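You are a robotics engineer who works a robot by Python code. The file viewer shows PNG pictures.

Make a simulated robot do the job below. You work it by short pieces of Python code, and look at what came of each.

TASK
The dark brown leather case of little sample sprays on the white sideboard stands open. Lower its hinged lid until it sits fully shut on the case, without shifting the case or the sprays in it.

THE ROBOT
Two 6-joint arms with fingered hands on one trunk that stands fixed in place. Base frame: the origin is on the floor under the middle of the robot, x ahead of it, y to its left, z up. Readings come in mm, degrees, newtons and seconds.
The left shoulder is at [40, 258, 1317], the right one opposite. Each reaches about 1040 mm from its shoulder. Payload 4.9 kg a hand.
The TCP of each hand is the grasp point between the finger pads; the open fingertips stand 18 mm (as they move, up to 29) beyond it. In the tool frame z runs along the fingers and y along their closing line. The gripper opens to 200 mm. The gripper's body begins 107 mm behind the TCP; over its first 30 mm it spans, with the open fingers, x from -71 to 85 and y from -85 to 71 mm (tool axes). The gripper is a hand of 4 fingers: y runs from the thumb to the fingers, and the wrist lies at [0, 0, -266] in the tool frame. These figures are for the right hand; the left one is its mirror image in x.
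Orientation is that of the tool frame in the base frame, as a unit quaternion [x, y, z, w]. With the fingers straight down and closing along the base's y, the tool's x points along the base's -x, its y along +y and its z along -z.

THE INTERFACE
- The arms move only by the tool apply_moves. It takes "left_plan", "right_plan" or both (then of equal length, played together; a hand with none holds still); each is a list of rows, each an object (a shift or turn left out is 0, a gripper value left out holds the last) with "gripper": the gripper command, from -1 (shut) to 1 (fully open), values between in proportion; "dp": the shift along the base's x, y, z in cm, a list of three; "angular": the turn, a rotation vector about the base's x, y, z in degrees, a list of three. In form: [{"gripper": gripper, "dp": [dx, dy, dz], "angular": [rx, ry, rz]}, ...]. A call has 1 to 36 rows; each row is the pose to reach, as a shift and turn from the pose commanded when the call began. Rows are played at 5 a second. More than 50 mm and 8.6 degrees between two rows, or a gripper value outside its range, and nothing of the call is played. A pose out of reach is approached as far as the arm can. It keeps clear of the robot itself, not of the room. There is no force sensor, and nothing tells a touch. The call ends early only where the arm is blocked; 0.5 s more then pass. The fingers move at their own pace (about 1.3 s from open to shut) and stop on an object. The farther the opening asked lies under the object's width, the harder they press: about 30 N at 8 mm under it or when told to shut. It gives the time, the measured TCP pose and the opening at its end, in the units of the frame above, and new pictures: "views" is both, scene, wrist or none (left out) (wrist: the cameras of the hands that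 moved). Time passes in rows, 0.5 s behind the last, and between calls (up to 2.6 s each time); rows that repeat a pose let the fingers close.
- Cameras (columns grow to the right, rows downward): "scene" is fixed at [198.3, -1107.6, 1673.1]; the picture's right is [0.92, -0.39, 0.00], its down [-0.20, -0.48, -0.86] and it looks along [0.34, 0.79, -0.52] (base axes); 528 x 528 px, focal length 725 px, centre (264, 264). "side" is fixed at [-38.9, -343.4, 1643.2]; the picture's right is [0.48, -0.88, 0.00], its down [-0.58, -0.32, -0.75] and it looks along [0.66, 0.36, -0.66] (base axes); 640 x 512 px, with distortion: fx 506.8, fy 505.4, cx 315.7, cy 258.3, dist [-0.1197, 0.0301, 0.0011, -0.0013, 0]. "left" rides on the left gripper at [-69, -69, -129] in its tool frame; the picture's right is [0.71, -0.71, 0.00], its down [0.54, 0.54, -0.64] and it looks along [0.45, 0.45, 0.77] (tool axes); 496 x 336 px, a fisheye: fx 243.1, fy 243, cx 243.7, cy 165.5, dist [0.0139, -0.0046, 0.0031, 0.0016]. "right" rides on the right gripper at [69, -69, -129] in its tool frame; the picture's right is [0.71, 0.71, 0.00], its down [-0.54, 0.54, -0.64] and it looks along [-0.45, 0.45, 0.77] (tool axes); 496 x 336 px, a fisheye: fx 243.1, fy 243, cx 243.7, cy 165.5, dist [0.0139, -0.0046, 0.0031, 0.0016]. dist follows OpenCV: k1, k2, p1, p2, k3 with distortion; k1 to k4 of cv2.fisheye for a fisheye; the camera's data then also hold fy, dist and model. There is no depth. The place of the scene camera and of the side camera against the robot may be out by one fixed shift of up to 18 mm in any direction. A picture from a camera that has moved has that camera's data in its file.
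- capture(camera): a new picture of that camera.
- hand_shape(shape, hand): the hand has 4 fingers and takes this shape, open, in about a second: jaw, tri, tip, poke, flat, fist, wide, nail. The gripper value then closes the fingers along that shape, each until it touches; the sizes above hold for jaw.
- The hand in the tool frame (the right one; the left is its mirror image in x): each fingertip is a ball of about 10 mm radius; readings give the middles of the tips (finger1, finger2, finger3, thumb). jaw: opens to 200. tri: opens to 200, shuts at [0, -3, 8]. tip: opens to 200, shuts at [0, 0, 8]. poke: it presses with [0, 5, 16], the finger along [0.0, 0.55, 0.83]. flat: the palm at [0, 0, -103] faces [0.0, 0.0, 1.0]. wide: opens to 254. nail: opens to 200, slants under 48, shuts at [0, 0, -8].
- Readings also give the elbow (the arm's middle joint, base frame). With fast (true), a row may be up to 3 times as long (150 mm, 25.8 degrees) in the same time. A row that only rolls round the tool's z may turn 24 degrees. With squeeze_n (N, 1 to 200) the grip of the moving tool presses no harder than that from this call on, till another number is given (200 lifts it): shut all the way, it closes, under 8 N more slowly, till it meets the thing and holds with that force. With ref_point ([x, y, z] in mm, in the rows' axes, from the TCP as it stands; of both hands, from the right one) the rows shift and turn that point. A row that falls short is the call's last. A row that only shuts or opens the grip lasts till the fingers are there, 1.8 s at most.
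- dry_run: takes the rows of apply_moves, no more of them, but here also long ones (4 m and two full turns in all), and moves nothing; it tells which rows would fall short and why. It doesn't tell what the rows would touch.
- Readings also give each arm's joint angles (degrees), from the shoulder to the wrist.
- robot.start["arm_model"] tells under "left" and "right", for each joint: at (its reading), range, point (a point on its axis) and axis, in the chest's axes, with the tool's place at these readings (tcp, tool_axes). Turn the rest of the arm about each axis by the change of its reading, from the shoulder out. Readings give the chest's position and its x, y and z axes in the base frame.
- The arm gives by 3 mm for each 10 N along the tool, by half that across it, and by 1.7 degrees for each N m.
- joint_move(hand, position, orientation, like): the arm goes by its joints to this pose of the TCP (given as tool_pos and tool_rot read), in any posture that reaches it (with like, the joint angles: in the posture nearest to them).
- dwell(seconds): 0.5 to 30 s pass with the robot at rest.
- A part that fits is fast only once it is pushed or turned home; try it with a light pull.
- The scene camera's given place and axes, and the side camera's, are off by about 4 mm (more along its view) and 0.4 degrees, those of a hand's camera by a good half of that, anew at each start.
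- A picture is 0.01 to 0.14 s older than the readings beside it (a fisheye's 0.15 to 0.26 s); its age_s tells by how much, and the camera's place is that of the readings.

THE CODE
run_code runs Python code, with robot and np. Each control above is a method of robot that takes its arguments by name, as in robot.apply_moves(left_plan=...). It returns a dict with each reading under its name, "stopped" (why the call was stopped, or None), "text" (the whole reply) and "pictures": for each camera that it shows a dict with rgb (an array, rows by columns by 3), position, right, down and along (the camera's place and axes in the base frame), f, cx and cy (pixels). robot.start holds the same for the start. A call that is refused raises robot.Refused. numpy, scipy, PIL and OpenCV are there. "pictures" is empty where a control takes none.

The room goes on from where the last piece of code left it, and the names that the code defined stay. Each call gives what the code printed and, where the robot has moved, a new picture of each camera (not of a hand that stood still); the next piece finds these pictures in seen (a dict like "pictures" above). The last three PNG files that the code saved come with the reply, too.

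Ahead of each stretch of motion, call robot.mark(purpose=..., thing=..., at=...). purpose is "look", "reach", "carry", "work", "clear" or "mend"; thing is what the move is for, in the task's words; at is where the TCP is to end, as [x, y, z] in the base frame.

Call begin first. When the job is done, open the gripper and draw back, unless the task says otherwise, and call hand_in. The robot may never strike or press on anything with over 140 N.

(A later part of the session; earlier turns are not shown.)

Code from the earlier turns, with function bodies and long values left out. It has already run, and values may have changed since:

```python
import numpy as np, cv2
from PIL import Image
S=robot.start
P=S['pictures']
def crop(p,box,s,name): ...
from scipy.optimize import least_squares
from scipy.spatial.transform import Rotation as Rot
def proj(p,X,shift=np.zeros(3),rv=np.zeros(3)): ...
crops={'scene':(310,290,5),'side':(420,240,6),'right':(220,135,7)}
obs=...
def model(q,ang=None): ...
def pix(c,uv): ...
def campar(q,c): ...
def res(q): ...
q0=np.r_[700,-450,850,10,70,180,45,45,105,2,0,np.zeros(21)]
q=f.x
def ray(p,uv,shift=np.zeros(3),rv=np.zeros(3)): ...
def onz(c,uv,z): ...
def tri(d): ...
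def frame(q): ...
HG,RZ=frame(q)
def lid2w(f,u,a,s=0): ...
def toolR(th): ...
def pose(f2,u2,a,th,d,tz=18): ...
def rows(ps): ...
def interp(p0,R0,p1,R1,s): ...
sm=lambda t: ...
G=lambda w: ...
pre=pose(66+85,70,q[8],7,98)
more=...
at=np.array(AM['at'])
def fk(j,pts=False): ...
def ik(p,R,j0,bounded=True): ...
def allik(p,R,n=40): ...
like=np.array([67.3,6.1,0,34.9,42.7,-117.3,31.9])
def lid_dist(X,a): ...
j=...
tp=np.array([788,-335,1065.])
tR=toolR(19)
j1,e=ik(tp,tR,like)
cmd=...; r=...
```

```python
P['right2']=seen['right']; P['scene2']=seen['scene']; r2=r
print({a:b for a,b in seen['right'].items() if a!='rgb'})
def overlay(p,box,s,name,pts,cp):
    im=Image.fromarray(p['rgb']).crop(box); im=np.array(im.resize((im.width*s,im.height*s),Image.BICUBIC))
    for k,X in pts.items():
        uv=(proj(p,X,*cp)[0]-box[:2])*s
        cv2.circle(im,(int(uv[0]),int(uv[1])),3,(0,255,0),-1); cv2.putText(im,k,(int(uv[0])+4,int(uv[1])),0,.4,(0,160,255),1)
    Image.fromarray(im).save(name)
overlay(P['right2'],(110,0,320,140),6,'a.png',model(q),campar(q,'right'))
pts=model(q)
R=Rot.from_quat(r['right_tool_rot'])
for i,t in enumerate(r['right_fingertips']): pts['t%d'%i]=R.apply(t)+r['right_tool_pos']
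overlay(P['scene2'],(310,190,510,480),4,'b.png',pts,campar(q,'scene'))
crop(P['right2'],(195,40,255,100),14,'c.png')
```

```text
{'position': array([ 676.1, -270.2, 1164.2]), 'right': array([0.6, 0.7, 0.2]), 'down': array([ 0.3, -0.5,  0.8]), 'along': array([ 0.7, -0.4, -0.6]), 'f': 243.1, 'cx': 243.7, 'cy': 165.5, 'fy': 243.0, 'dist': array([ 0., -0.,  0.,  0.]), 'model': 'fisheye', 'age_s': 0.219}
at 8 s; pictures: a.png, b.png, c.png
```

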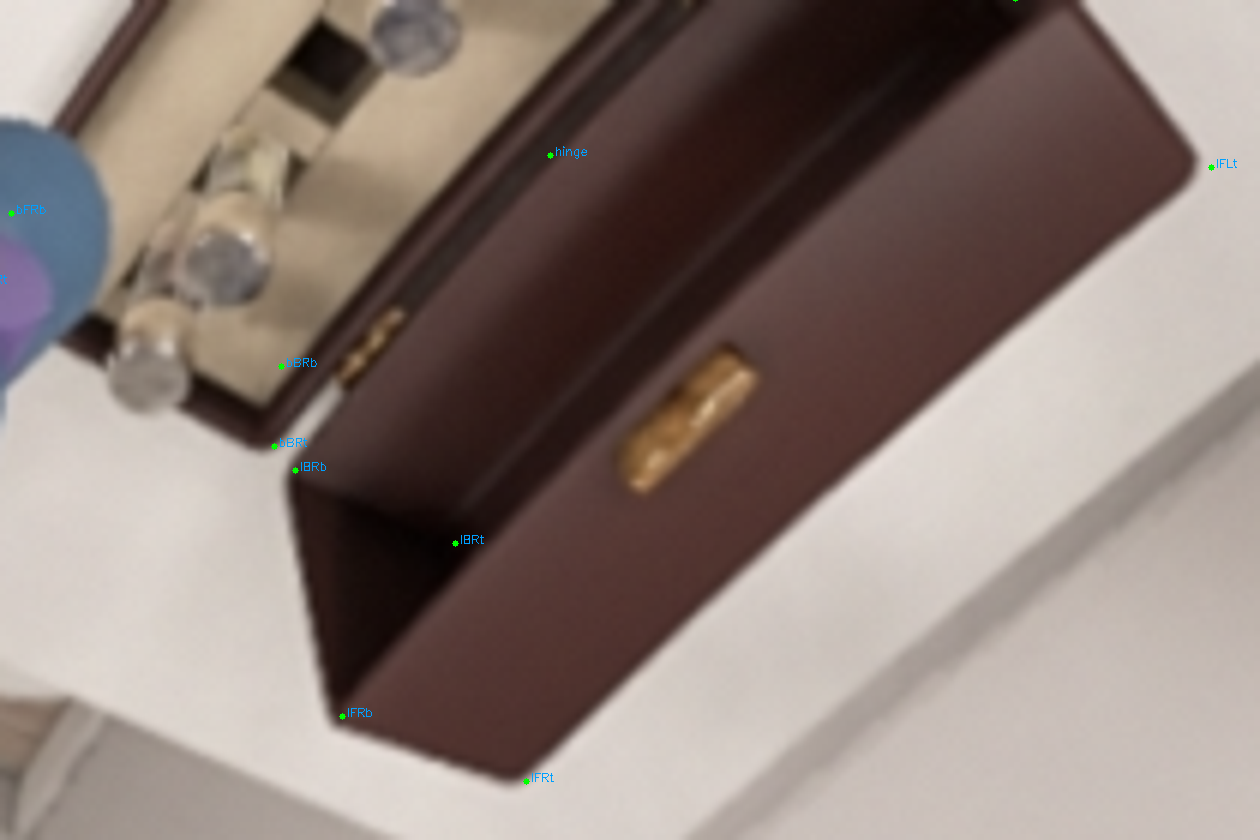

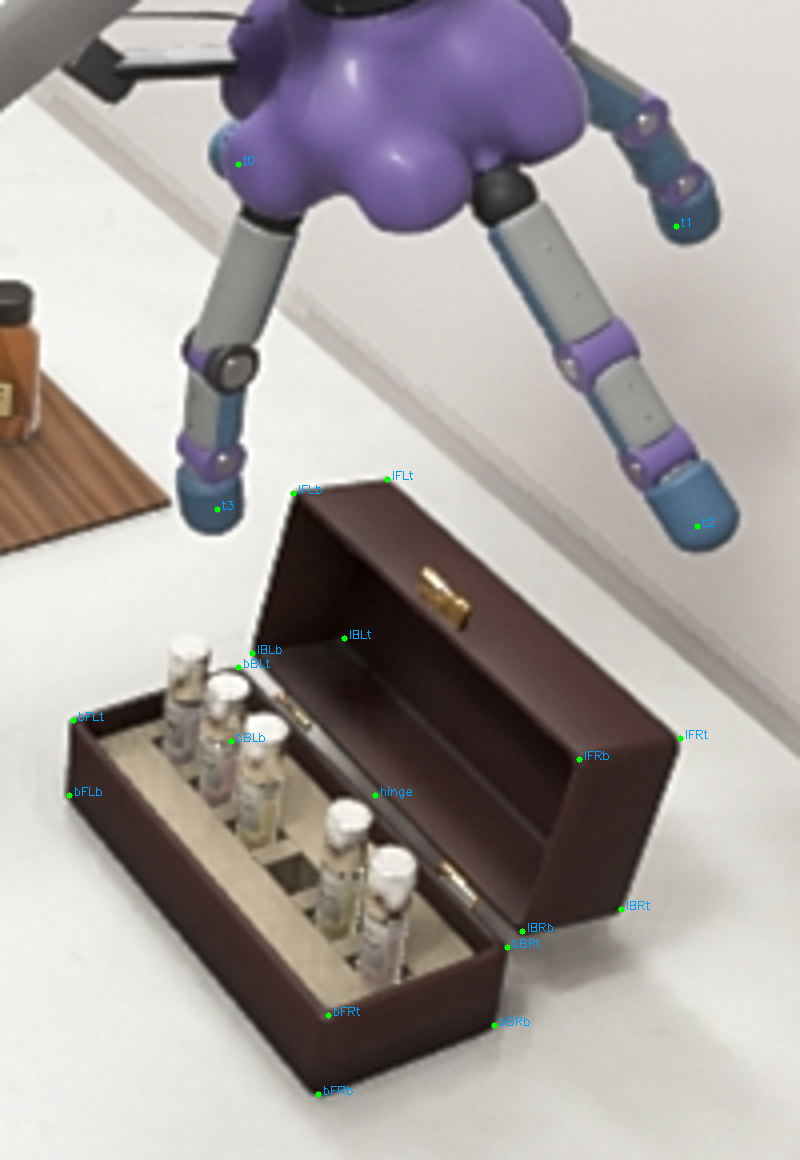

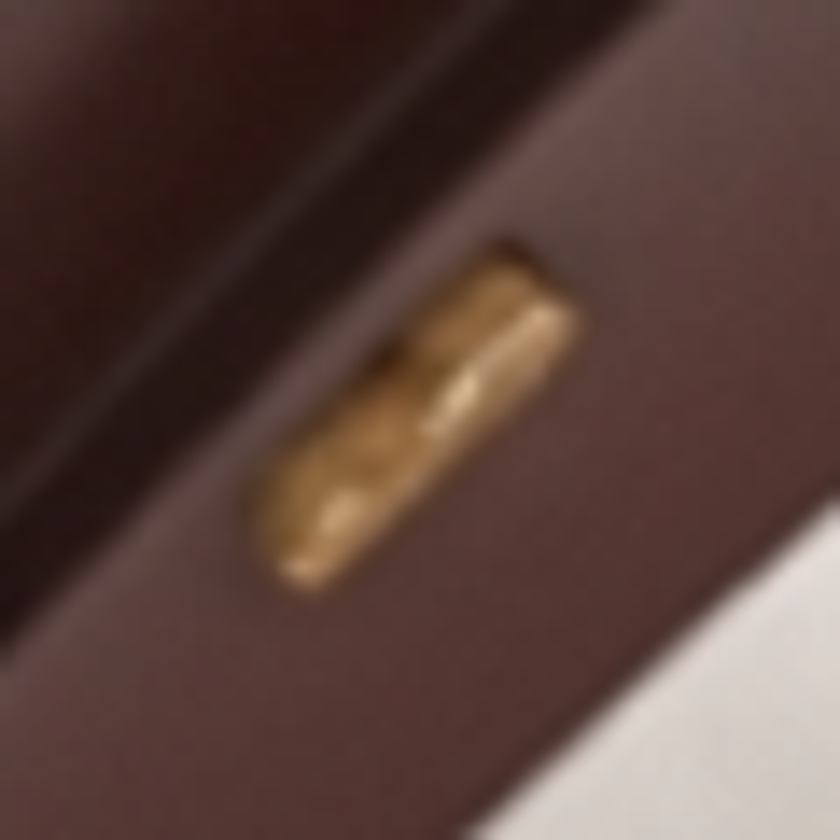

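```python
crops['right2']=(110,0,6)
for k,uv in {'lFRb':(332,720),'lFRt':(518,788),'lFLt':(1202,162),'lBRb':(285,475),'bBRt':(260,452)}.items(): obs[k]['right2']=uv
def campar(q,c):
    c0=c.rstrip('0123456789'); i={'scene':0,'side':1,'right':2}[c0]
    sh=q[14+6*i:17+6*i]+(q[11:14] if i<2 else 0)
    if i==2: sh=sh@np.array([P[c]['right'],P[c]['down'],P[c]['along']])
    return sh,np.radians(q[17+6*i:20+6*i])
def tipw(r,i,back=2.5):
    R=Rot.from_quat(r['right_tool_rot']); t=np.array(r['right_fingertips'][i],float); t[2]-=back
    return R.apply(t)+r['right_tool_pos']
ft=[('scene',tipw(r2,3),(310+211/4,190+503/4)),('scene',tipw(r2,1),(310+688/4,190+213/4)),('scene',tipw(r2,2),(310+699/4,190+515/4)),
    ('scene',tipw(S,1),(310+503/5,290+558/5)),('side',tipw(S,2),(480+605/6,230+610/6)),('side',tipw(r2,0),(451.5,206.5)),('side',tipw(r2,2),(607,249))]
def res2(q):
    r=list(res(q))
    for c,X,uv in ft: r+=list((proj(P[c],X,*campar(q,c))[0]-uv)/1.5)
    return np.array(r)
f=least_squares(res2,q); q=f.x
sd=np.sqrt(np.diag(np.linalg.inv(f.jac.T@f.jac)))
print(q,sd,np.sqrt(np.mean(f.fun**2)),f.fun[-14:]*1.5,sep='\n')
HG,RZ=frame(q); print('hinge',HG)
def w2lid(X,a):
    v=Rot.from_euler('y',-a,degrees=True).apply(RZ.inv().apply(X-HG)); return np.array([-v[0],v[2],v[1]])
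c2=lambda x,y:((195+x/14-110)*6,(40+y/14)*6)
for d in [{'scene':(533,213),'side':(508,197),'right2':c2(565,312)},{'scene':(582,258),'side':(592,220),'right2':c2(295,580)},
          {'scene':(524,240),'side':(504,218),'right2':c2(505,250)},{'scene':(574,286),'side':(586,241),'right2':c2(250,505)}]:
    X=tri(d); print(X,w2lid(X,q[8]))
print('front',q[4]+q[9])
print('spray',tri({'scene':(430,515),'side':(600,512),'right2':(228,268)}),tri({'scene':(333,408),'side':(424,455),'right2':(416,35)}))
print('knuckle',tri({'scene':(576,605),'side':(648,517),'right2':(370,348)}))
```

```text
[ 711.4 -329.4  785.9    2.5   94.   213.5   47.2   54.9  100.3    6.3   -1.4 -115.7  -31.   115.2  -14.4   14.6    9.3    2.5   -2.7   -1.    -1.8
  -19.     6.9    0.4    2.8   -0.2    0.1    1.7  -17.    -1.5   -0.4    0.4]
[1.1 1.2 2.3 0.2 0.7 1.  1.1 0.9 0.5 0.5 0.9 4.  3.8 4.2 2.7 2.8 2.7 0.2 0.2 0.2 2.8 2.8 2.7 0.2 0.2 0.2 1.3 1.3 1.3 0.1 0.1 0.1]
8.073911550322263
[ 19.7   9.1  -0.8  15.7   6.1  11.3 -66.1 -47.7  71.7   0.5   8.7  11.  -13.4   5. ]
hinge [ 764.6 -327.1  831.7]
[ 786.7 -312.1  951.6] [122.   1.  14.]
[ 787.6 -342.8  952.5] [122.8   0.3 -16.7]
[ 784.  -313.4  941.8] [111.9   0.   12.8]
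[ 785.6 -343.6  941.8] [111.9   0.3 -17.4]
front 100.24651518600307
spray [ 712.  -378.9  884. ] [ 709.7 -314.8  884.3]
knuckle [ 767.1 -396.8  832.4]
at 8 s; pictures: none, as the robot has not moved
```

```python
ft[3]=('scene',tipw(S,2),ft[3][2]); ft[4]=('side',tipw(S,1),ft[4][2])
f=least_squares(res2,q0); q=f.x
sd=np.sqrt(np.diag(np.linalg.inv(f.jac.T@f.jac)))
print(q,sd,np.sqrt(np.mean(f.fun**2)),f.fun[-14:]*1.5,sep='\n')
HG,RZ=frame(q); print('hinge',HG)
for d in [{'scene':(533,213),'side':(508,197),'right2':c2(565,312)},{'scene':(582,258),'side':(592,220),'right2':c2(295,580)},
          {'scene':(524,240),'side':(504,218),'right2':c2(505,250)},{'scene':(574,286),'side':(586,241),'right2':c2(250,505)}]:
    X=tri(d); print(X,w2lid(X,q[8]))
print('front',q[4]+q[9])
print('spray',tri({'scene':(430,515),'side':(600,512),'right2':(228,268)}),tri({'scene':(333,408),'side':(424,455),'right2':(416,35)}))
print('knuckle',tri({'scene':(576,605),'side':(648,517),'right2':(370,348)}))
for k,v in model(q).items(): print(k,v)
```

```text
[ 727.3 -338.2  802.6    2.6   84.5  195.8   42.4   51.    99.5    5.9   -0.2   -3.8   -0.1   -8.8   -0.4    1.    -1.2    0.1    0.2   -0.2   -0.1
   -1.    -0.1   -0.     0.1    0.1   -0.5   -0.2    0.3   -0.    -0.1   -0.1]
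[1.1 1.1 2.  0.2 0.6 0.9 1.  0.8 0.5 0.4 0.7 3.6 3.3 3.9 2.7 2.7 2.7 0.2 0.2 0.2 2.7 2.7 2.7 0.2 0.2 0.2 1.2 1.3 1.2 0.1 0.1 0.1]
0.5939046052132771
[ 2.2 -0.1 -2.1  1.3  0.5  1.1 -1.3 -1.9  1.3  0.9 -0.3  0.2  0.4  0.7]
hinge [ 775.4 -336.   844.8]
[ 798.3 -320.7  945.3] [103.1   6.6  14.3]
[ 798.4 -349.2  947.2] [104.7   5.1 -14.3]
[ 795.6 -321.9  937. ] [94.4  5.2 13.2]
[ 796.3 -350.   937.9] [ 95.2   4.6 -14.9]
front 90.38705552855247
spray [ 728.2 -382.   888.3] [ 726.6 -323.3  887.5]
knuckle [ 777.  -398.4  845.7]
bFLb [ 680.7 -242.3  802.6]
bFLt [ 680.7 -242.3  845. ]
bFRb [ 689.5 -437.9  802.6]
bFRt [ 689.5 -437.9  845. ]
bBLb [ 765.1 -238.5  802.6]
bBLt [ 765.1 -238.5  845. ]
bBRb [ 774.  -434.1  802.6]
bBRt [ 774.  -434.1  845. ]
lFLb [ 786.2 -237.5  933.8]
lFLt [ 836.4 -235.2  925.4]
lFRb [ 795.  -433.1  933.8]
lFRt [ 845.3 -430.9  925.4]
lBLb [ 772.2 -238.1  850.5]
lBLt [ 822.4 -235.9  842. ]
lBRb [ 781.  -433.8  850.5]
lBRt [ 831.3 -431.5  842. ]
hinge [ 775.4 -336.   844.8]
at 8 s; pictures: none, as the robot has not moved
```

```python
A0=q[8]
pe,Re=pose(67,70,A0,7,98)
fdir=lid2w(1,0,A0)-lid2w(0,0,A0)
off=cmd[0]-pe; L=off@fdir; lat=off-L*fdir
ps=[]
N=11
for i in range(1,N+1):
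    s=sm(i/N); k=sm(min(1,s/0.6))
    p=pe+fdir*L*(1-s)+lat*(1-k); R=interp(cmd[0],cmd[1],pe,Re,k)[1]
    w=200+(78-200)*min(1,i/5)
    ps.append((p,R,G(w)))
    print(p,w2lid(p+R.apply([0,w/2+10,17]),A0),w2lid(p+R.apply([0,-w/2-10,17]),A0),p+R.apply([0,-w/2-10,17]))
d=robot.dry_run(right_plan=rows(ps)); print(d['text'])
if 'short' not in d['text'].split('\n')[0] or 'would fall short' not in d['text']:
    robot.mark(purpose='reach',thing='hinged lid of the leather case',at=pe.tolist())
    r=robot.apply_moves(right_plan=rows(ps)); cmd=[pe,Re]
    print(r['stopped'],pe,r['right_tool_pos'],r['right_grip_width'],r['right_fingertips'],np.degrees((Rot.from_quat(r['right_tool_rot'])*Re.inv()).as_rotvec()))
    for i in (1,3): print(w2lid(tipw(r,i,0),A0),tipw(r,i,0))
```

```text
[ 787.6 -335.  1061.5] [247.5  70.2   0.3] [ 154.2 -101.7    0.6] [ 700.7 -338.8 1013.7]
[ 788.2 -335.  1051.8] [231.3  62.    0.3] [151.3 -89.4   0.5] [ 712.4 -338.3 1008.8]
[ 792.7 -334.9 1036.6] [208.8  58.7   0.2] [144.8 -73.4   0.4] [ 727.1 -337.8  999.7]
[ 801.3 -334.6 1017.4] [182.3  60.    0.2] [135.4 -53.    0.3] [ 745.6 -337.1  987. ]
[ 810.8 -334.3  995.9] [154.7  61.7   0.1] [123.  -31.    0.1] [ 765.2 -336.4  971.2]
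[ 815.  -334.2  974.6] [132.4  69.4   0. ] [104.3 -24.5   0. ] [ 768.5 -336.3  951.7]
[ 812.1 -334.3  955.3] [112.7  69.7   0. ] [ 84.8 -24.2   0. ] [ 765.6 -336.5  932.4]
[ 809.2 -334.5  937.9] [95.2 69.7  0. ] [ 67.3 -24.2   0. ] [ 762.7 -336.6  915.1]
[ 806.8 -334.6  923.9] [80.9 69.7  0. ] [ 53.  -24.2   0. ] [ 760.3 -336.7  901.1]
[ 805.3 -334.7  914.5] [71.4 69.7  0. ] [ 43.5 -24.2   0. ] [ 758.7 -336.8  891.7]
[ 804.7 -334.7  911.1] [68.  69.7  0. ] [ 40.1 -24.2   0. ] [ 758.2 -336.8  888.3]
every row is in reach
right fingertips at the last pose, as now bent (base frame): [[797.0, -191.0, 922.0], [914.0, -330.0, 916.0], [810.0, -479.0, 922.0], [697.0, -340.0, 890.0]]
None [ 804.7 -334.7  911.1] [805.3, -334.1, 911.6] 73.0 [[141.3, -0.2, -9.2], [0.2, 39.2, 4.1], [-140.1, 0.0, -8.2], [-0.4, -42.0, 5.3]] [-0.  -0.3  0.2]
[78.3 57.2  0.9] [ 844.6 -331.9  912.5]
[ 53.6 -20.2  -0. ] [ 764.4 -336.5  901. ]
at 10 s; pictures: scene, right, side
```

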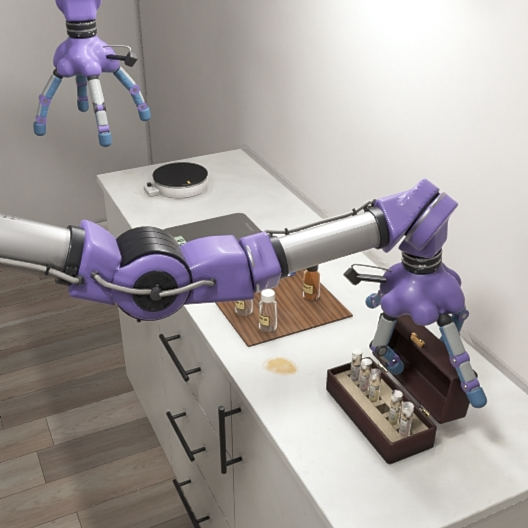

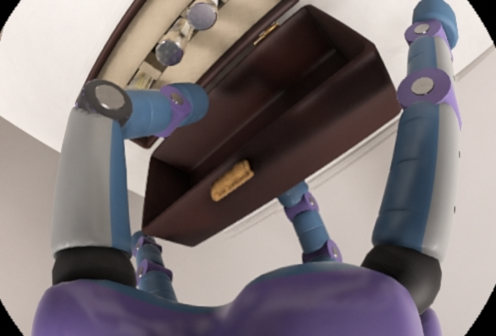

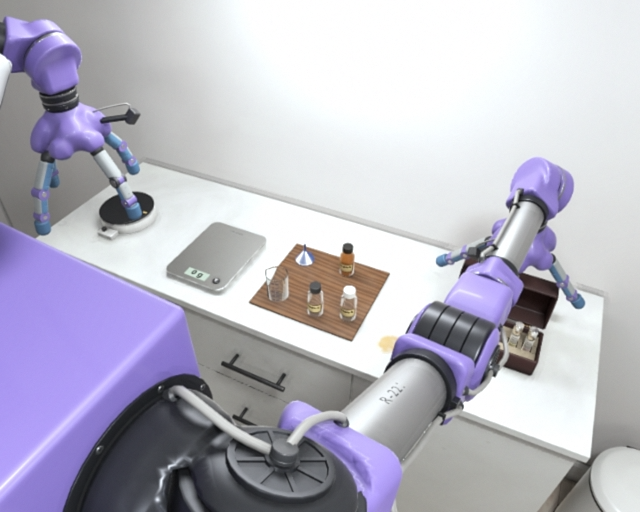

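```python
r3=r; P['right3']=seen['right']; P['scene3']=seen['scene']; P['side3']=seen['side']
def wire(c,box,s,name,a,r=None,p=None):
    p=p or P[c]; cp=campar(q,c); M=model(q,a)
    im=Image.fromarray(p['rgb']).crop(box); im=np.array(im.resize((im.width*s,im.height*s),Image.BICUBIC))
    im=(255*(im/255.)**0.75).astype(np.uint8)
    for k,X in M.items():
        uv=(proj(p,X,*cp)[0]-box[:2])*s
        cv2.circle(im,(int(uv[0]),int(uv[1])),3,(0,255,0) if k[0]=='b' else (255,255,0),-1)
    if r:
        for i in range(4):
            uv=(proj(p,tipw(r,i,0),*cp)[0]-box[:2])*s
            cv2.circle(im,(int(uv[0]),int(uv[1])),4,(255,0,0),-1)
    Image.fromarray(im).save(name)
wire('scene3',(315,280,505,475),5,'a.png',A0,r3)
wire('right3',(60,0,460,280),3,'b.png',A0,r3)
wire('side3',(480,250,600,390),6,'c.png',A0,r3)
```

```text
at 10 s; pictures: a.png, b.png, c.png
```

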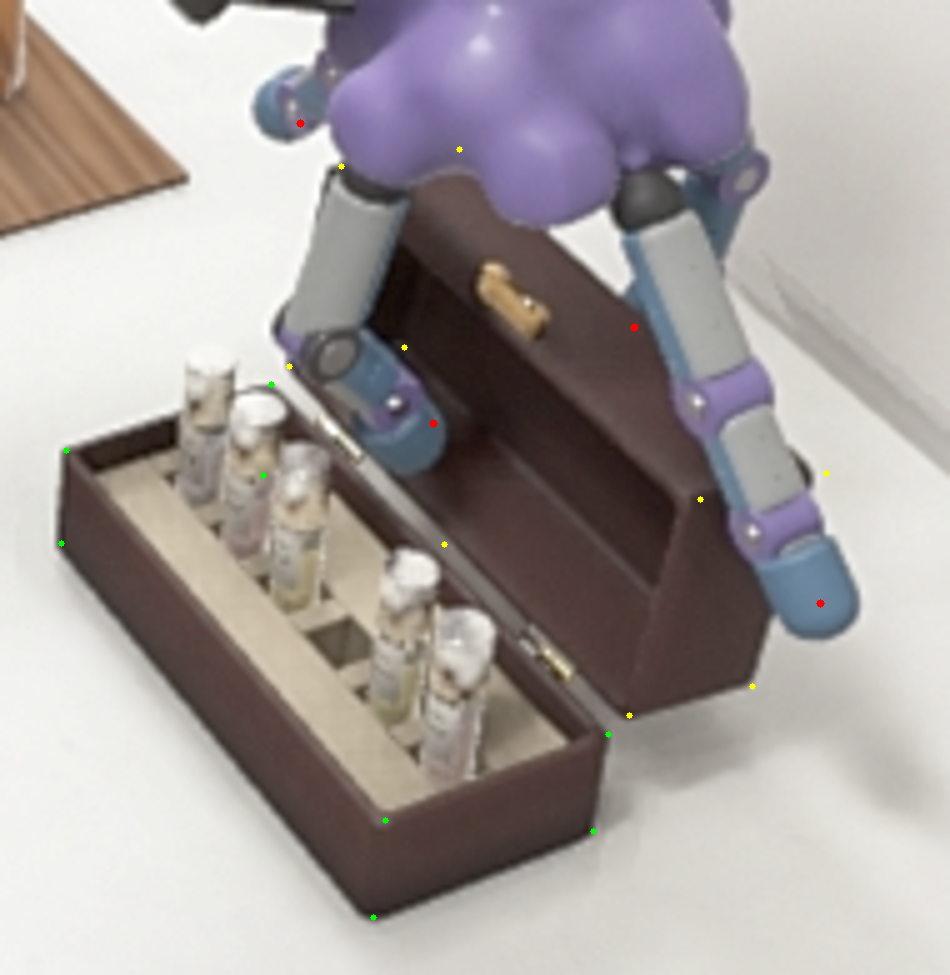

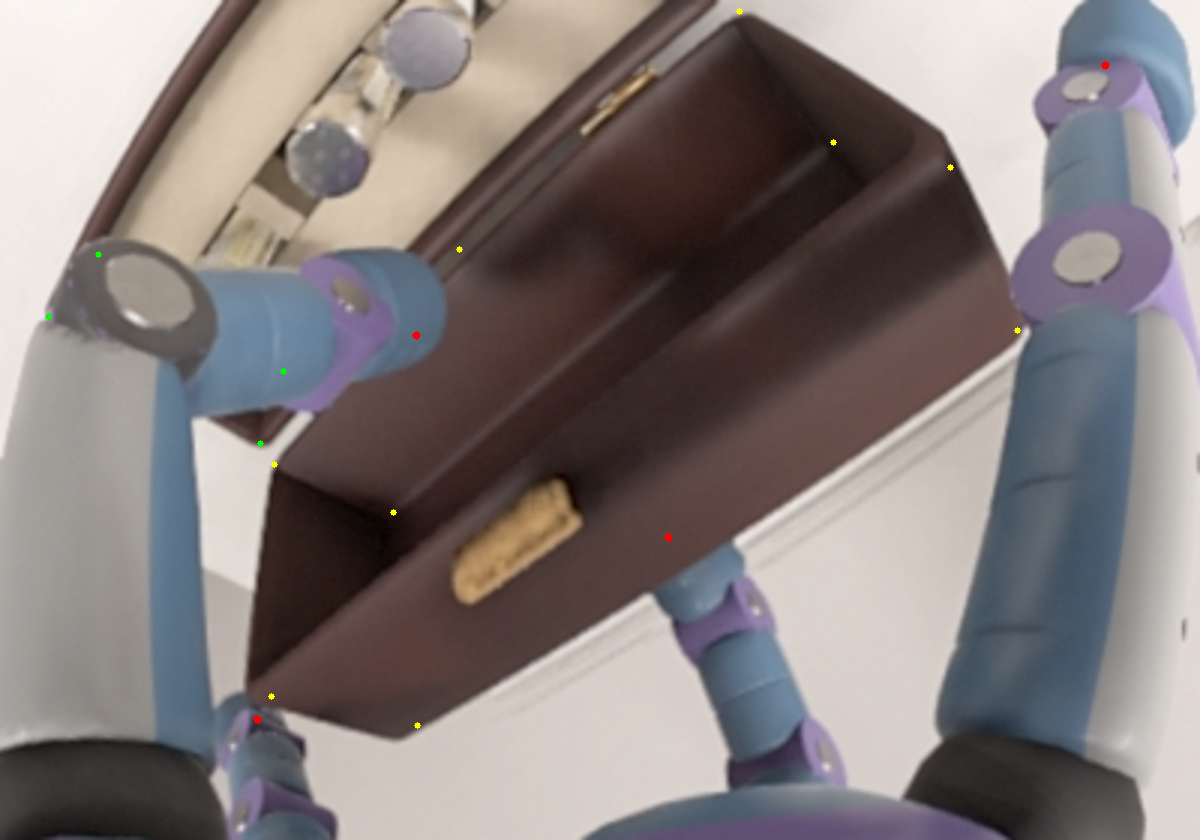

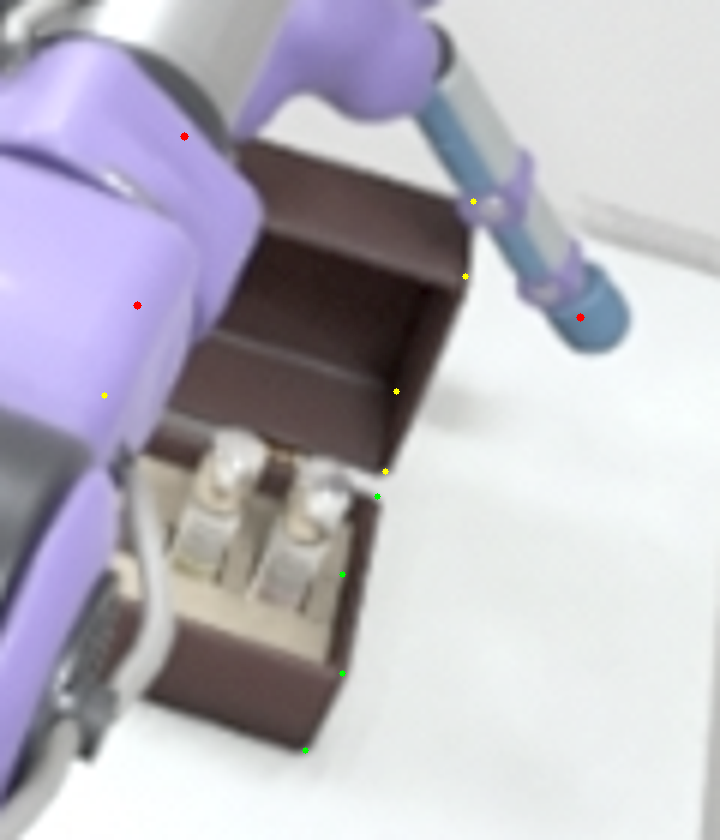

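```python
crops['right3']=(60,0,3); crops['scene3']=(315,280,5)
o3={'lFRb':(247,692),'lFRt':(400,743),'lFLb':(945,133),'lBLb':(745,10),'lBRb':(272,468),'bBRt':(262,447)}
def fitang(c,o,a0):
    g=least_squares(lambda a:np.concatenate([proj(P[c],model(q,a[0])[k],*campar(q,c))[0]-pix(c,uv) for k,uv in o.items()]),[a0])
    return g.x[0],g.fun
A1,e=fitang('right3',o3,96); print(A1,e)
print(fitang('scene3',{'lFRb':(681,497)},96))
for i in (1,3): print(w2lid(tipw(r3,i,0),A1))
Rr=Rot.from_quat(r3['right_tool_rot']); w2t=lambda X:Rr.inv().apply(X-r3['right_tool_pos'])
for n,d in {'thumb pad centre':{'scene3':(408,437),'right3':(385,310)},'thumb dip':{'scene3':(380,398),'right3':(335,325)},'thumb pip':{'scene3':(315,342),'right3':(125,320)}}.items():
    X=tri(d); print(n,X,w2t(X))
for d in [{'scene3':(492,265),'right3':(578,515)},{'scene3':(545,312),'right3':(468,598)},{'scene3':(480,290),'right3':(560,478)},{'scene3':(535,335),'right3':(452,568)}]:
    X=tri(d); print(w2lid(X,A1))
crop(P['right3'],(190,140,360,280),6,'a.png')
```

```text
94.97990538166712 [ 0.3 -0.6 -0.  -3.1 -3.3  1.  -2.3  0.1  0.5 -1.4 -0.6 -1.1]
(np.float64(95.24839861524703), array([0.3, 1.2]))
[73.5 63.2  0.9]
[ 55.1 -15.9  -0. ]
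thumb pad centre [ 755.4 -337.1  899. ] [ -0.5 -51.2   6.2]
thumb dip [ 744.2 -335.7  918. ] [  1.5 -59.7 -14.1]
thumb pip [ 714.4 -336.5  950. ] [  2.  -85.3 -49.6]
[103.3   7.2  13.9]
[104.   7. -15.]
[94.9  4.5 13.4]
[ 96.8   4.3 -16.1]
at 10 s; pictures: a.png
```

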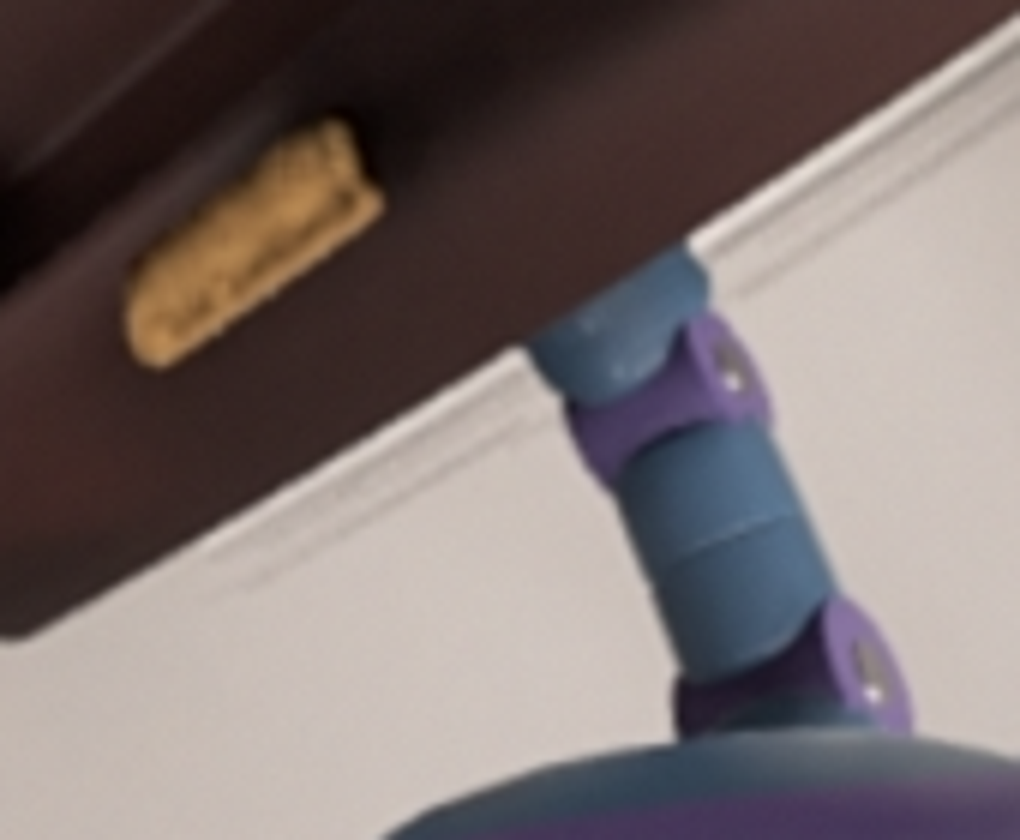

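```python
c=robot.capture(camera='right'); print(c['text'])
def onplane(cn,uv,xt=0):
    o,d=ray(P[cn],uv,*campar(q,cn)); o=w2t(o); d=Rr.inv().apply(d); return o+d*(xt-o[0])/d[0]
cc=lambda x,y:(190+x/6,140+y/6)
print('f2 dip disc',onplane('right3',cc(735,365),10),'pip disc',onplane('right3',cc(870,668),12))
print('f2 dip',onplane('right3',cc(660,405)),'pip',onplane('right3',cc(785,705)),'pad',onplane('right3',cc(610,300)))
print('th dip disc',onplane('right3',pix('right3',(350,293)),10),'pip disc',onplane('right3',pix('right3',(150,290)),12),'end',onplane('right3',pix('right3',(443,295))))
P['right4']=c['pictures']['right']
crop(P['right4'],(60,50,360,280),4,'a.png')
c2_=robot.capture(camera='scene'); P['scene4']=c2_['pictures']['scene']
crop(P['scene4'],(355,300,475,400),9,'b.png')
```

```text
taken
f2 dip disc [ 10.   60.4 -11.3] pip disc [ 12.   72.7 -52. ]
f2 dip [  0.   57.2 -13.5] pip [  0.   73.7 -51. ] pad [ 0.  49.7  0. ]
th dip disc [ 10.  -60.7 -18.2] pip disc [ 12.  -84.2 -53.7] end [  0.  -39.   29.6]
at 10 s; pictures: a.png, b.png
```

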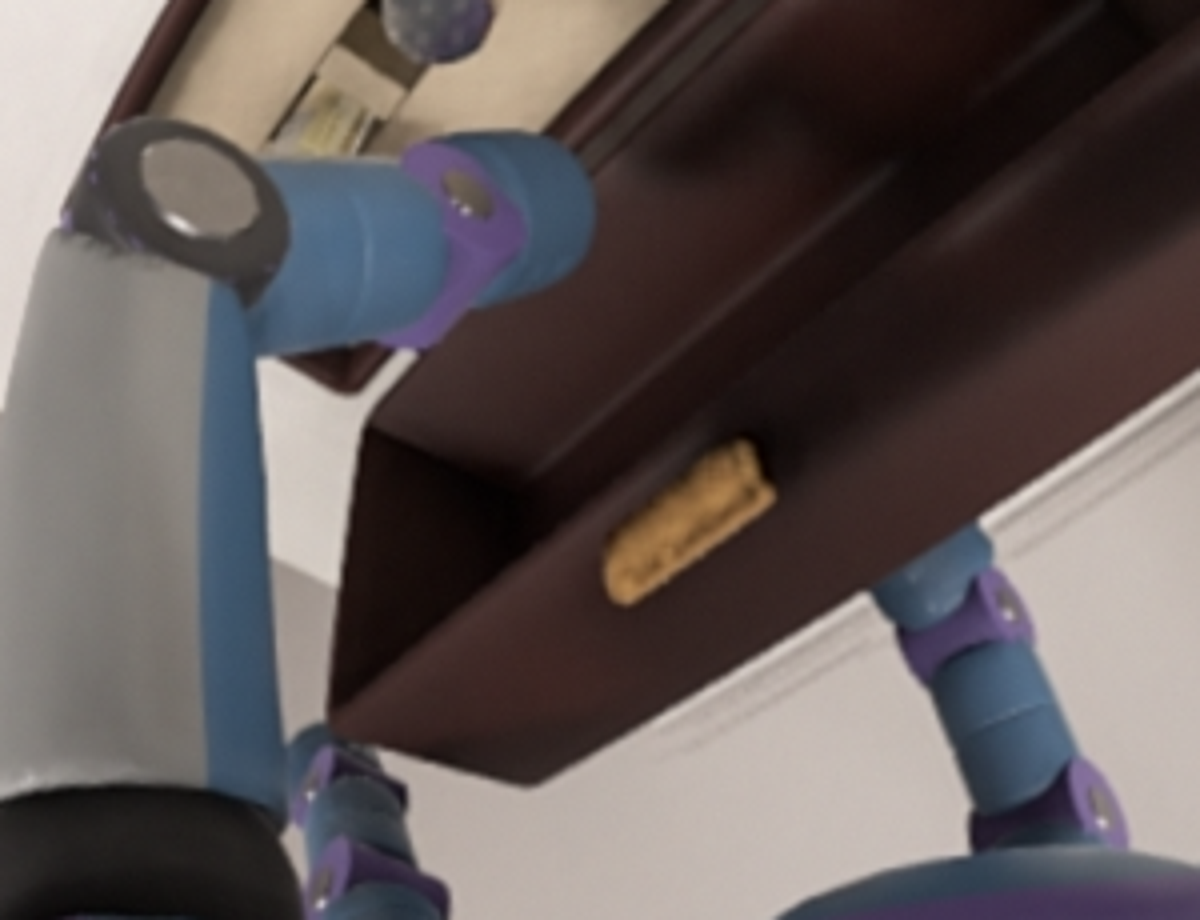

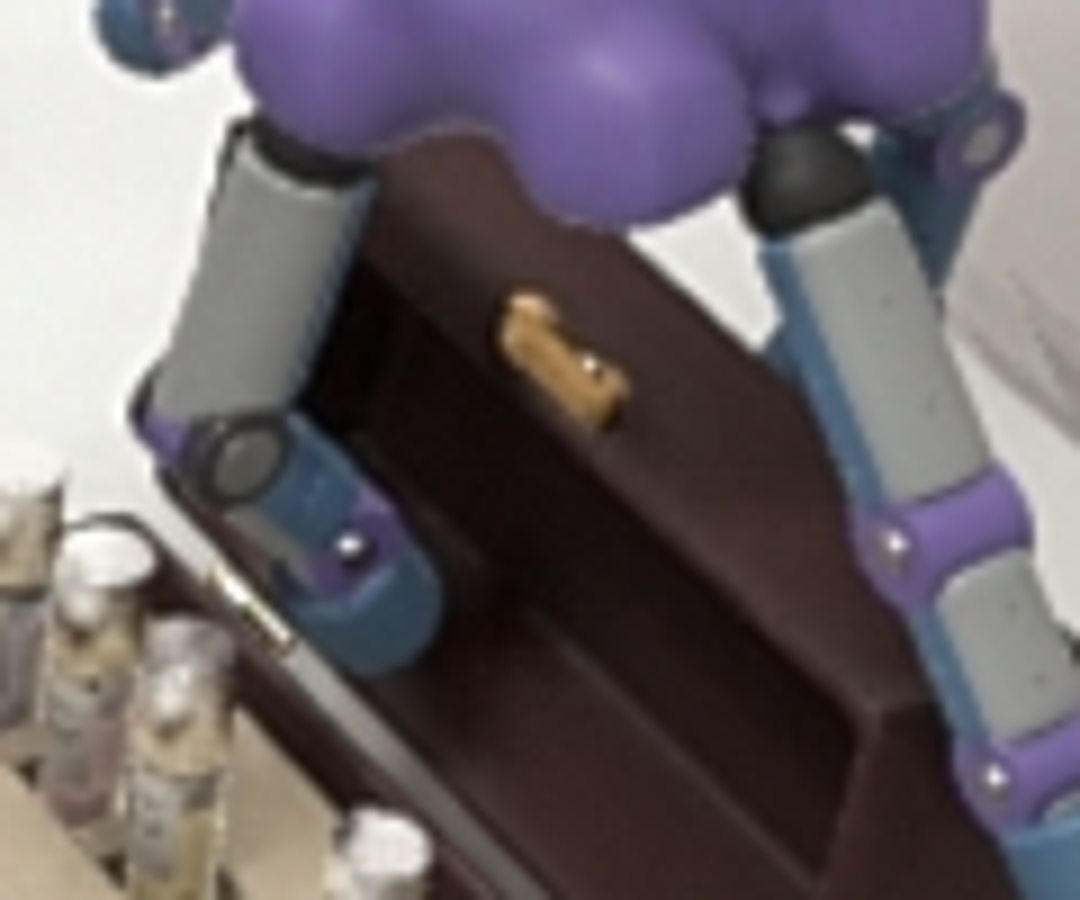

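```python
print({k:v for k,v in c.items() if k!='pictures'})
print({k:v for k,v in P['right4'].items() if k!='rgb'})
crops['right4']=(60,50,4); crops['scene4']=(355,300,9)
print(fitang('right4',{'lFRb':(326,722),'lFRt':(530,790),'lBRb':(368,425),'bBRt':(348,397)},96), fitang('scene4',{'lFRb':(880,708)},96))
a=Image.fromarray(P['right3']['rgb']).crop((110,60,370,280)).resize((780,660),Image.BICUBIC)
b=Image.fromarray(P['right4']['rgb']).crop((110,60,370,280)).resize((780,660),Image.BICUBIC)
Image.fromarray(np.hstack([np.array(a),np.array(b)])).save('a.png')
Image.fromarray(np.clip(128+3*(np.array(b).astype(int)-np.array(a)),0,255).astype(np.uint8)).save('b.png')
c5=robot.capture(camera='right'); P['right5']=c5['pictures']['right']
b2=Image.fromarray(P['right5']['rgb']).crop((110,60,370,280)).resize((780,660),Image.BICUBIC)
Image.fromarray(np.clip(128+3*(np.array(b2).astype(int)-np.array(b)),0,255).astype(np.uint8)).save('c.png')
```

```text
{'stopped': None, 'text': 'taken', 'taken': ''}
{'position': array([ 715.2, -269.5, 1031.9]), 'right': array([0.7, 0.7, 0.1]), 'down': array([ 0.5, -0.5,  0.7]), 'along': array([ 0.6, -0.4, -0.7]), 'f': 243.1, 'cx': 243.7, 'cy': 165.5, 'fy': 243.0, 'dist': array([ 0., -0.,  0.,  0.]), 'model': 'fisheye', 'age_s': 0.227}
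(np.float64(94.20806880800407), array([-0.2, -0.8, -0.3, -2.6, -0.9, -1.7, -0.2, -1.4])) (np.float64(97.23398812921818), array([0.4, 1.6]))
at 10 s; pictures: a.png, b.png, c.png
```

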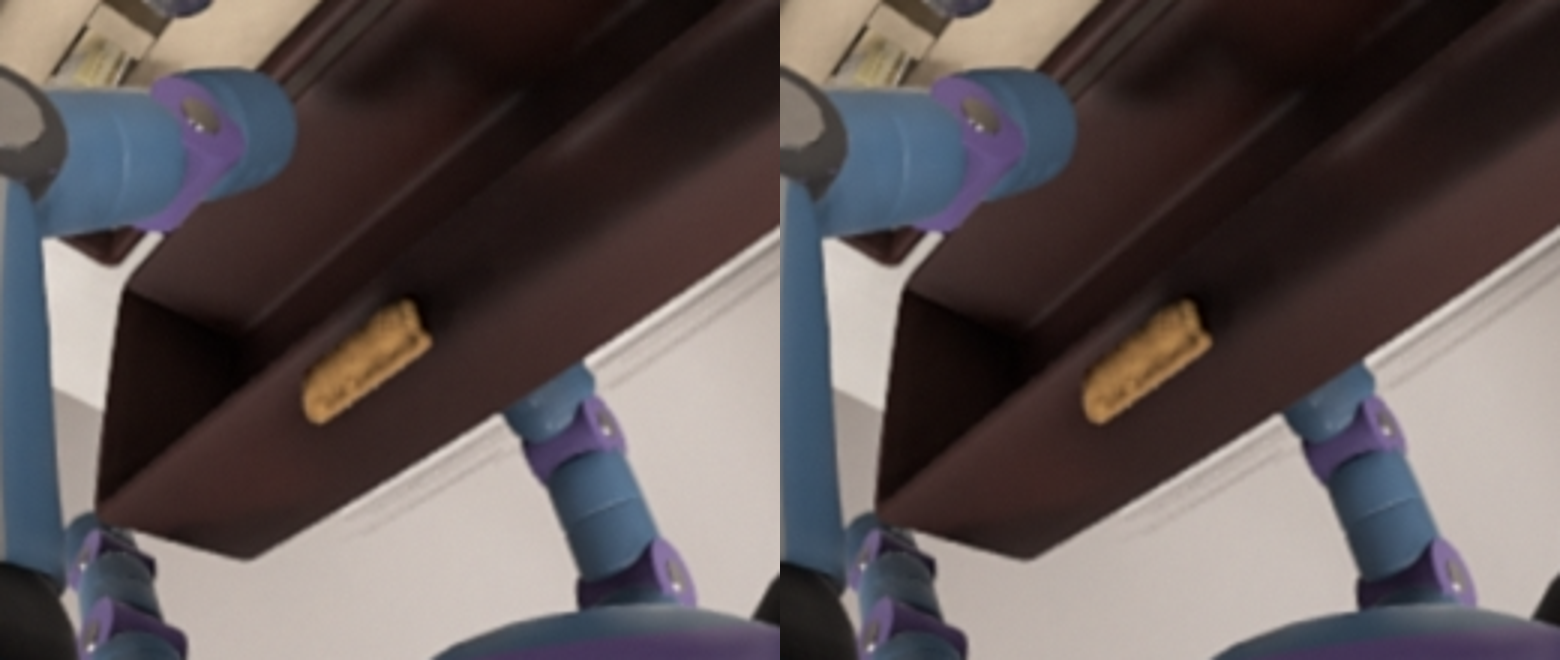

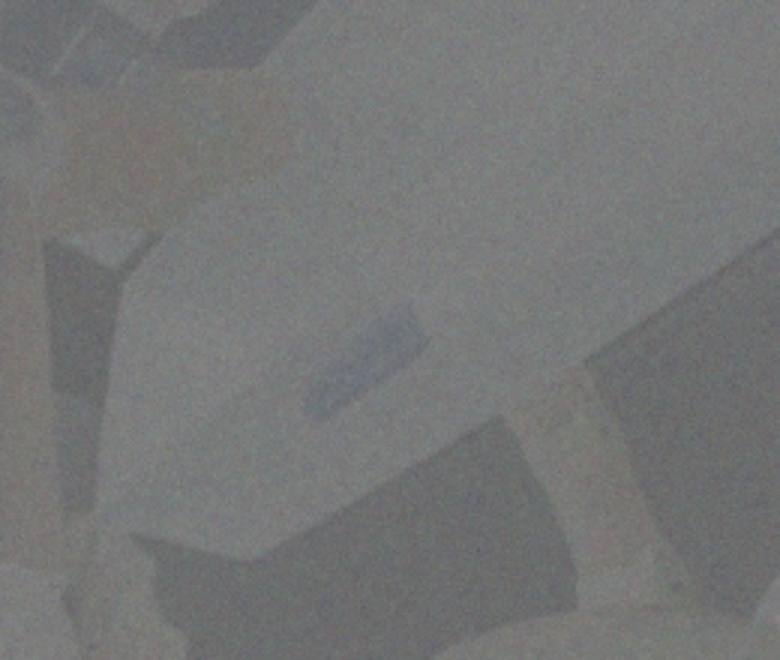

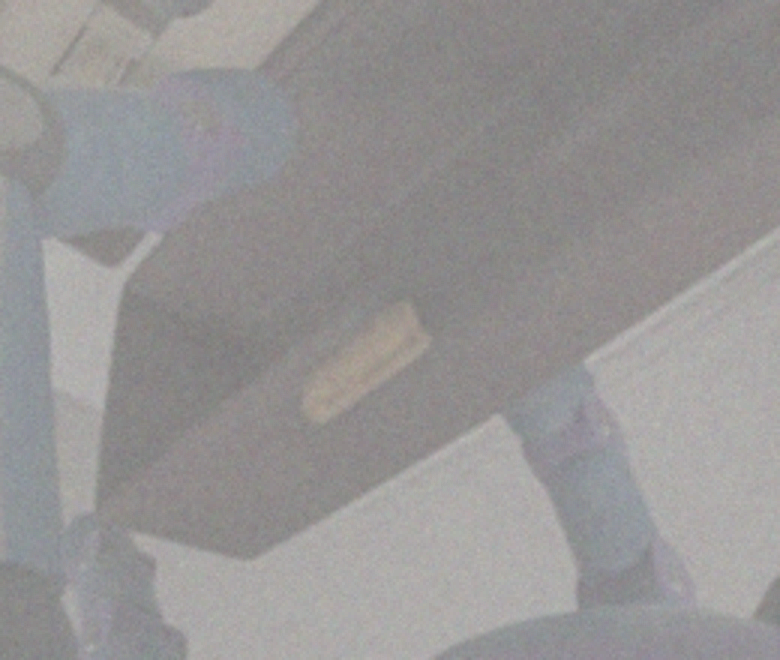

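```python
F2=np.array([0,39.2,4.1]); TH=np.array([0,-42,5.3]); PIP=np.array([0,-85,-51.])
def pose2(f2,u2,a,th):
    R=toolR(th); return lid2w(f2,u2,a)-R.apply(F2),R
from scipy.interpolate import PchipInterpolator as Pc
# present lid-frame state of the commanded pose
X=cmd[0]+cmd[1].apply(F2); As=96.4
for a in np.arange(94,99,.1):
    if abs(w2lid(X,a)[1]-61)<.08: As=a
fs=w2lid(X,As)[0]; print(As,fs)
f2f=Pc([0,45,60,72,85,As],[63,63,63.5,67,72,fs])
phf=Pc([0,30,45,58,70,85,As],[57,59,60.5,63.5,73,90,As+7])
N=15; ps=[]
for i in range(1,N+1):
    a=As+(44-As)*(0.5*sm(i/N)+0.5*i/N)
    p,R=pose2(f2f(a),61,a,phf(a)-a); ps.append((p,R,G(78)))
    print(round(a,1),round(float(phf(a)-a),1),p,'thumb',w2lid(p+R.apply(TH),a),p+R.apply(TH),'pip',p+R.apply(PIP))
rest=[pose2(f2f(a),61,a,phf(a)-a)+(G(78),) for a in (35,25,15,8,0)]
for p,R,g in rest: print(p,p+R.apply(TH),p+R.apply(PIP))
d=robot.dry_run(right_plan=rows(ps+rest)); print(d['text'])
if 'every row is in reach' in d['text']:
    robot.mark(purpose='work',thing='hinged lid of the leather case',at=ps[-1][0].tolist())
    r=robot.apply_moves(right_plan=rows(ps)); cmd=list(ps[-1][:2]); r6=r
    print(r['stopped'],cmd[0],r['right_tool_pos'],r['right_grip_width'],r['right_fingertips'],np.degrees((Rot.from_quat(r['right_tool_rot'])*cmd[1].inv()).as_rotvec()))
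```

```text
96.29999999999987 74.20457005525085
94.2 6.6 [ 802.2 -334.8  913.6] thumb [ 57.5 -18.5   0. ] [ 761.2 -336.7  903.5] pip [ 712.  -338.9  954.5]
91.5 6.1 [ 798.9 -334.9  916.5] thumb [ 61.5 -19.3  -0. ] [ 757.8 -336.8  906.7] pip [ 709.1 -339.   958.2]
88.4 5.5 [ 794.8 -335.1  919.6] thumb [ 66.1 -19.9  -0. ] [ 753.6 -337.   910.3] pip [ 705.4 -339.2  962.1]
84.7 5.0 [ 790.1 -335.3  922.7] thumb [ 71.2 -20.2  -0. ] [ 748.8 -337.2  913.8] pip [ 701.1 -339.4  966.1]
80.8 4.2 [ 784.9 -335.6  925.4] thumb [ 76.4 -20.   -0. ] [ 743.5 -337.5  917. ] pip [ 696.5 -339.6  970. ]
76.6 3.4 [ 779.5 -335.8  927.6] thumb [ 81.7 -19.2  -0. ] [ 737.9 -337.7  919.8] pip [ 691.7 -339.8  973.4]
72.3 3.0 [ 773.8 -336.1  929.3] thumb [ 86.6 -17.8  -0. ] [ 732.2 -338.   921.8] pip [ 686.4 -340.   975.8]
68.0 3.1 [ 768.  -336.3  930.4] thumb [ 90.7 -16.2   0. ] [ 726.4 -338.2  922.8] pip [ 680.5 -340.3  976.7]
63.7 3.4 [ 762.3 -336.6  931. ] thumb [ 94.6 -14.3   0. ] [ 720.7 -338.5  923.2] pip [ 674.4 -340.6  976.8]
59.5 4.7 [ 756.4 -336.9  931.3] thumb [ 97.8 -12.6   0. ] [ 715.  -338.8  922.6] pip [ 667.6 -340.9  975.2]
55.6 7.1 [ 750.6 -337.1  930.6] thumb [ 99.4 -11.7  -0. ] [ 709.6 -339.   920.1] pip [ 660.  -341.2  970.7]
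51.9 9.8 [ 745.2 -337.4  929.4] thumb [100.5 -11.1   0. ] [ 704.8 -339.2  917.1] pip [ 652.9 -341.6  965.2]
48.8 12.3 [ 740.6 -337.6  928. ] thumb [101.2 -10.7   0. ] [ 700.7 -339.4  913.8] pip [ 646.7 -341.8  959.6]
46.1 14.6 [ 736.7 -337.8  926.5] thumb [101.7 -10.4   0. ] [ 697.4 -339.5  910.8] pip [ 641.7 -342.1  954.5]
44.0 16.4 [ 733.7 -337.9  925.3] thumb [102.1 -10.2   0. ] [ 695.  -339.7  908.4] pip [ 637.9 -342.2  950.3]
[ 721.4 -338.5  918.4] [ 685.4 -340.1  896.2] [ 623.1 -342.9  929.7]
[ 709.2 -339.   908.4] [ 677.2 -340.5  880.7] [ 610.3 -343.5  903.8]
[ 698.9 -339.5  896.3] [ 671.7 -340.7  863.9] [ 602.  -343.9  875.9]
[ 693.  -339.7  886.8] [ 669.7 -340.8  851.5] [ 599.  -344.   855.5]
[ 687.7 -340.   875.1] [ 669.3 -340.8  837. ] [ 598.7 -344.   831.6]
every row is in reach
right fingertips at the last pose, as now bent (base frame): [[671.0, -197.0, 882.0], [719.0, -339.0, 909.0], [685.0, -484.0, 881.0], [669.0, -341.0, 831.0]]
None [ 733.7 -337.9  925.3] [735.1, -337.2, 924.9] 78.0 [[146.3, -0.4, -13.0], [-0.8, 49.0, 9.0], [-146.5, -0.1, -13.0], [-0.1, -48.6, 7.9]] [ 0.1 -0.1 -0. ]
at 14 s; pictures: scene, right, side
```

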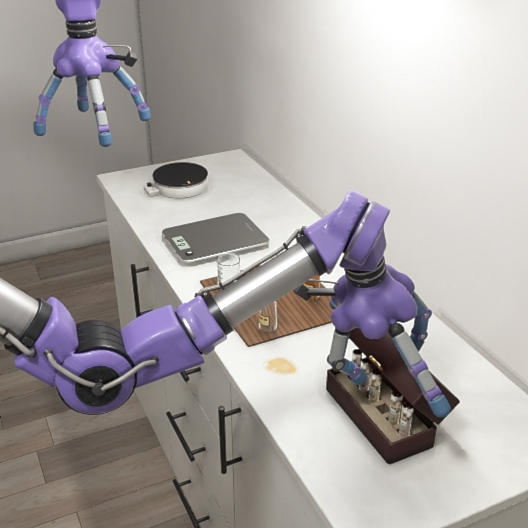

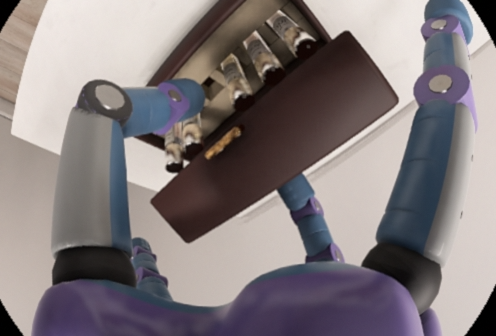

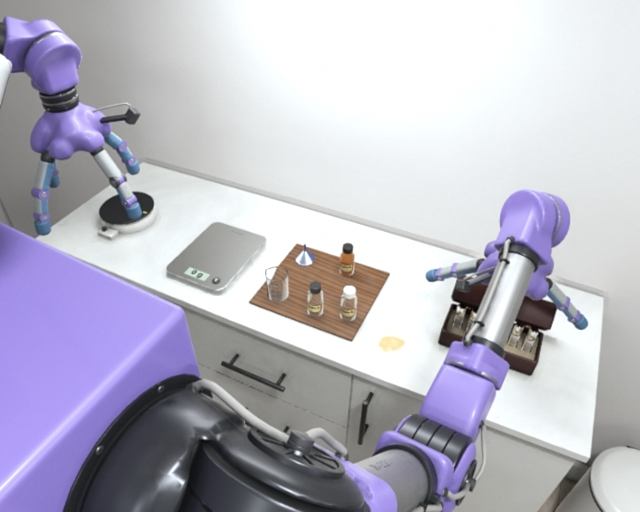

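```python
P['right6']=seen['right']; P['scene6']=seen['scene']; P['side6']=seen['side']
crops['right6']=(0,0,1)
A2,e=fitang('right6',{'lFRb':(150,201),'lFRt':(186,244),'lFLb':(348,29),'lFLt':(400,100)},50); print(A2,e)
for i in (1,3): print(w2lid(tipw(r6,i,0),A2),tipw(r6,i,0))
wire('scene6',(315,280,505,475),5,'a.png',A2,r6)
wire('right6',(60,0,460,280),3,'b.png',A2,r6)
wire('side6',(420,250,600,390),5,'c.png',A2,r6)
```

```text
50.366153532039384 [-0.2 -0.2  2.9 -1.5 -3.   0.5 -2.2  1.6]
[59.9 61.6 -0.2] [ 784.6 -335.8  930.1]
[ 99.3 -27.7   0.6] [ 690.8 -339.2  903.6]
at 14 s; pictures: a.png, b.png, c.png
```

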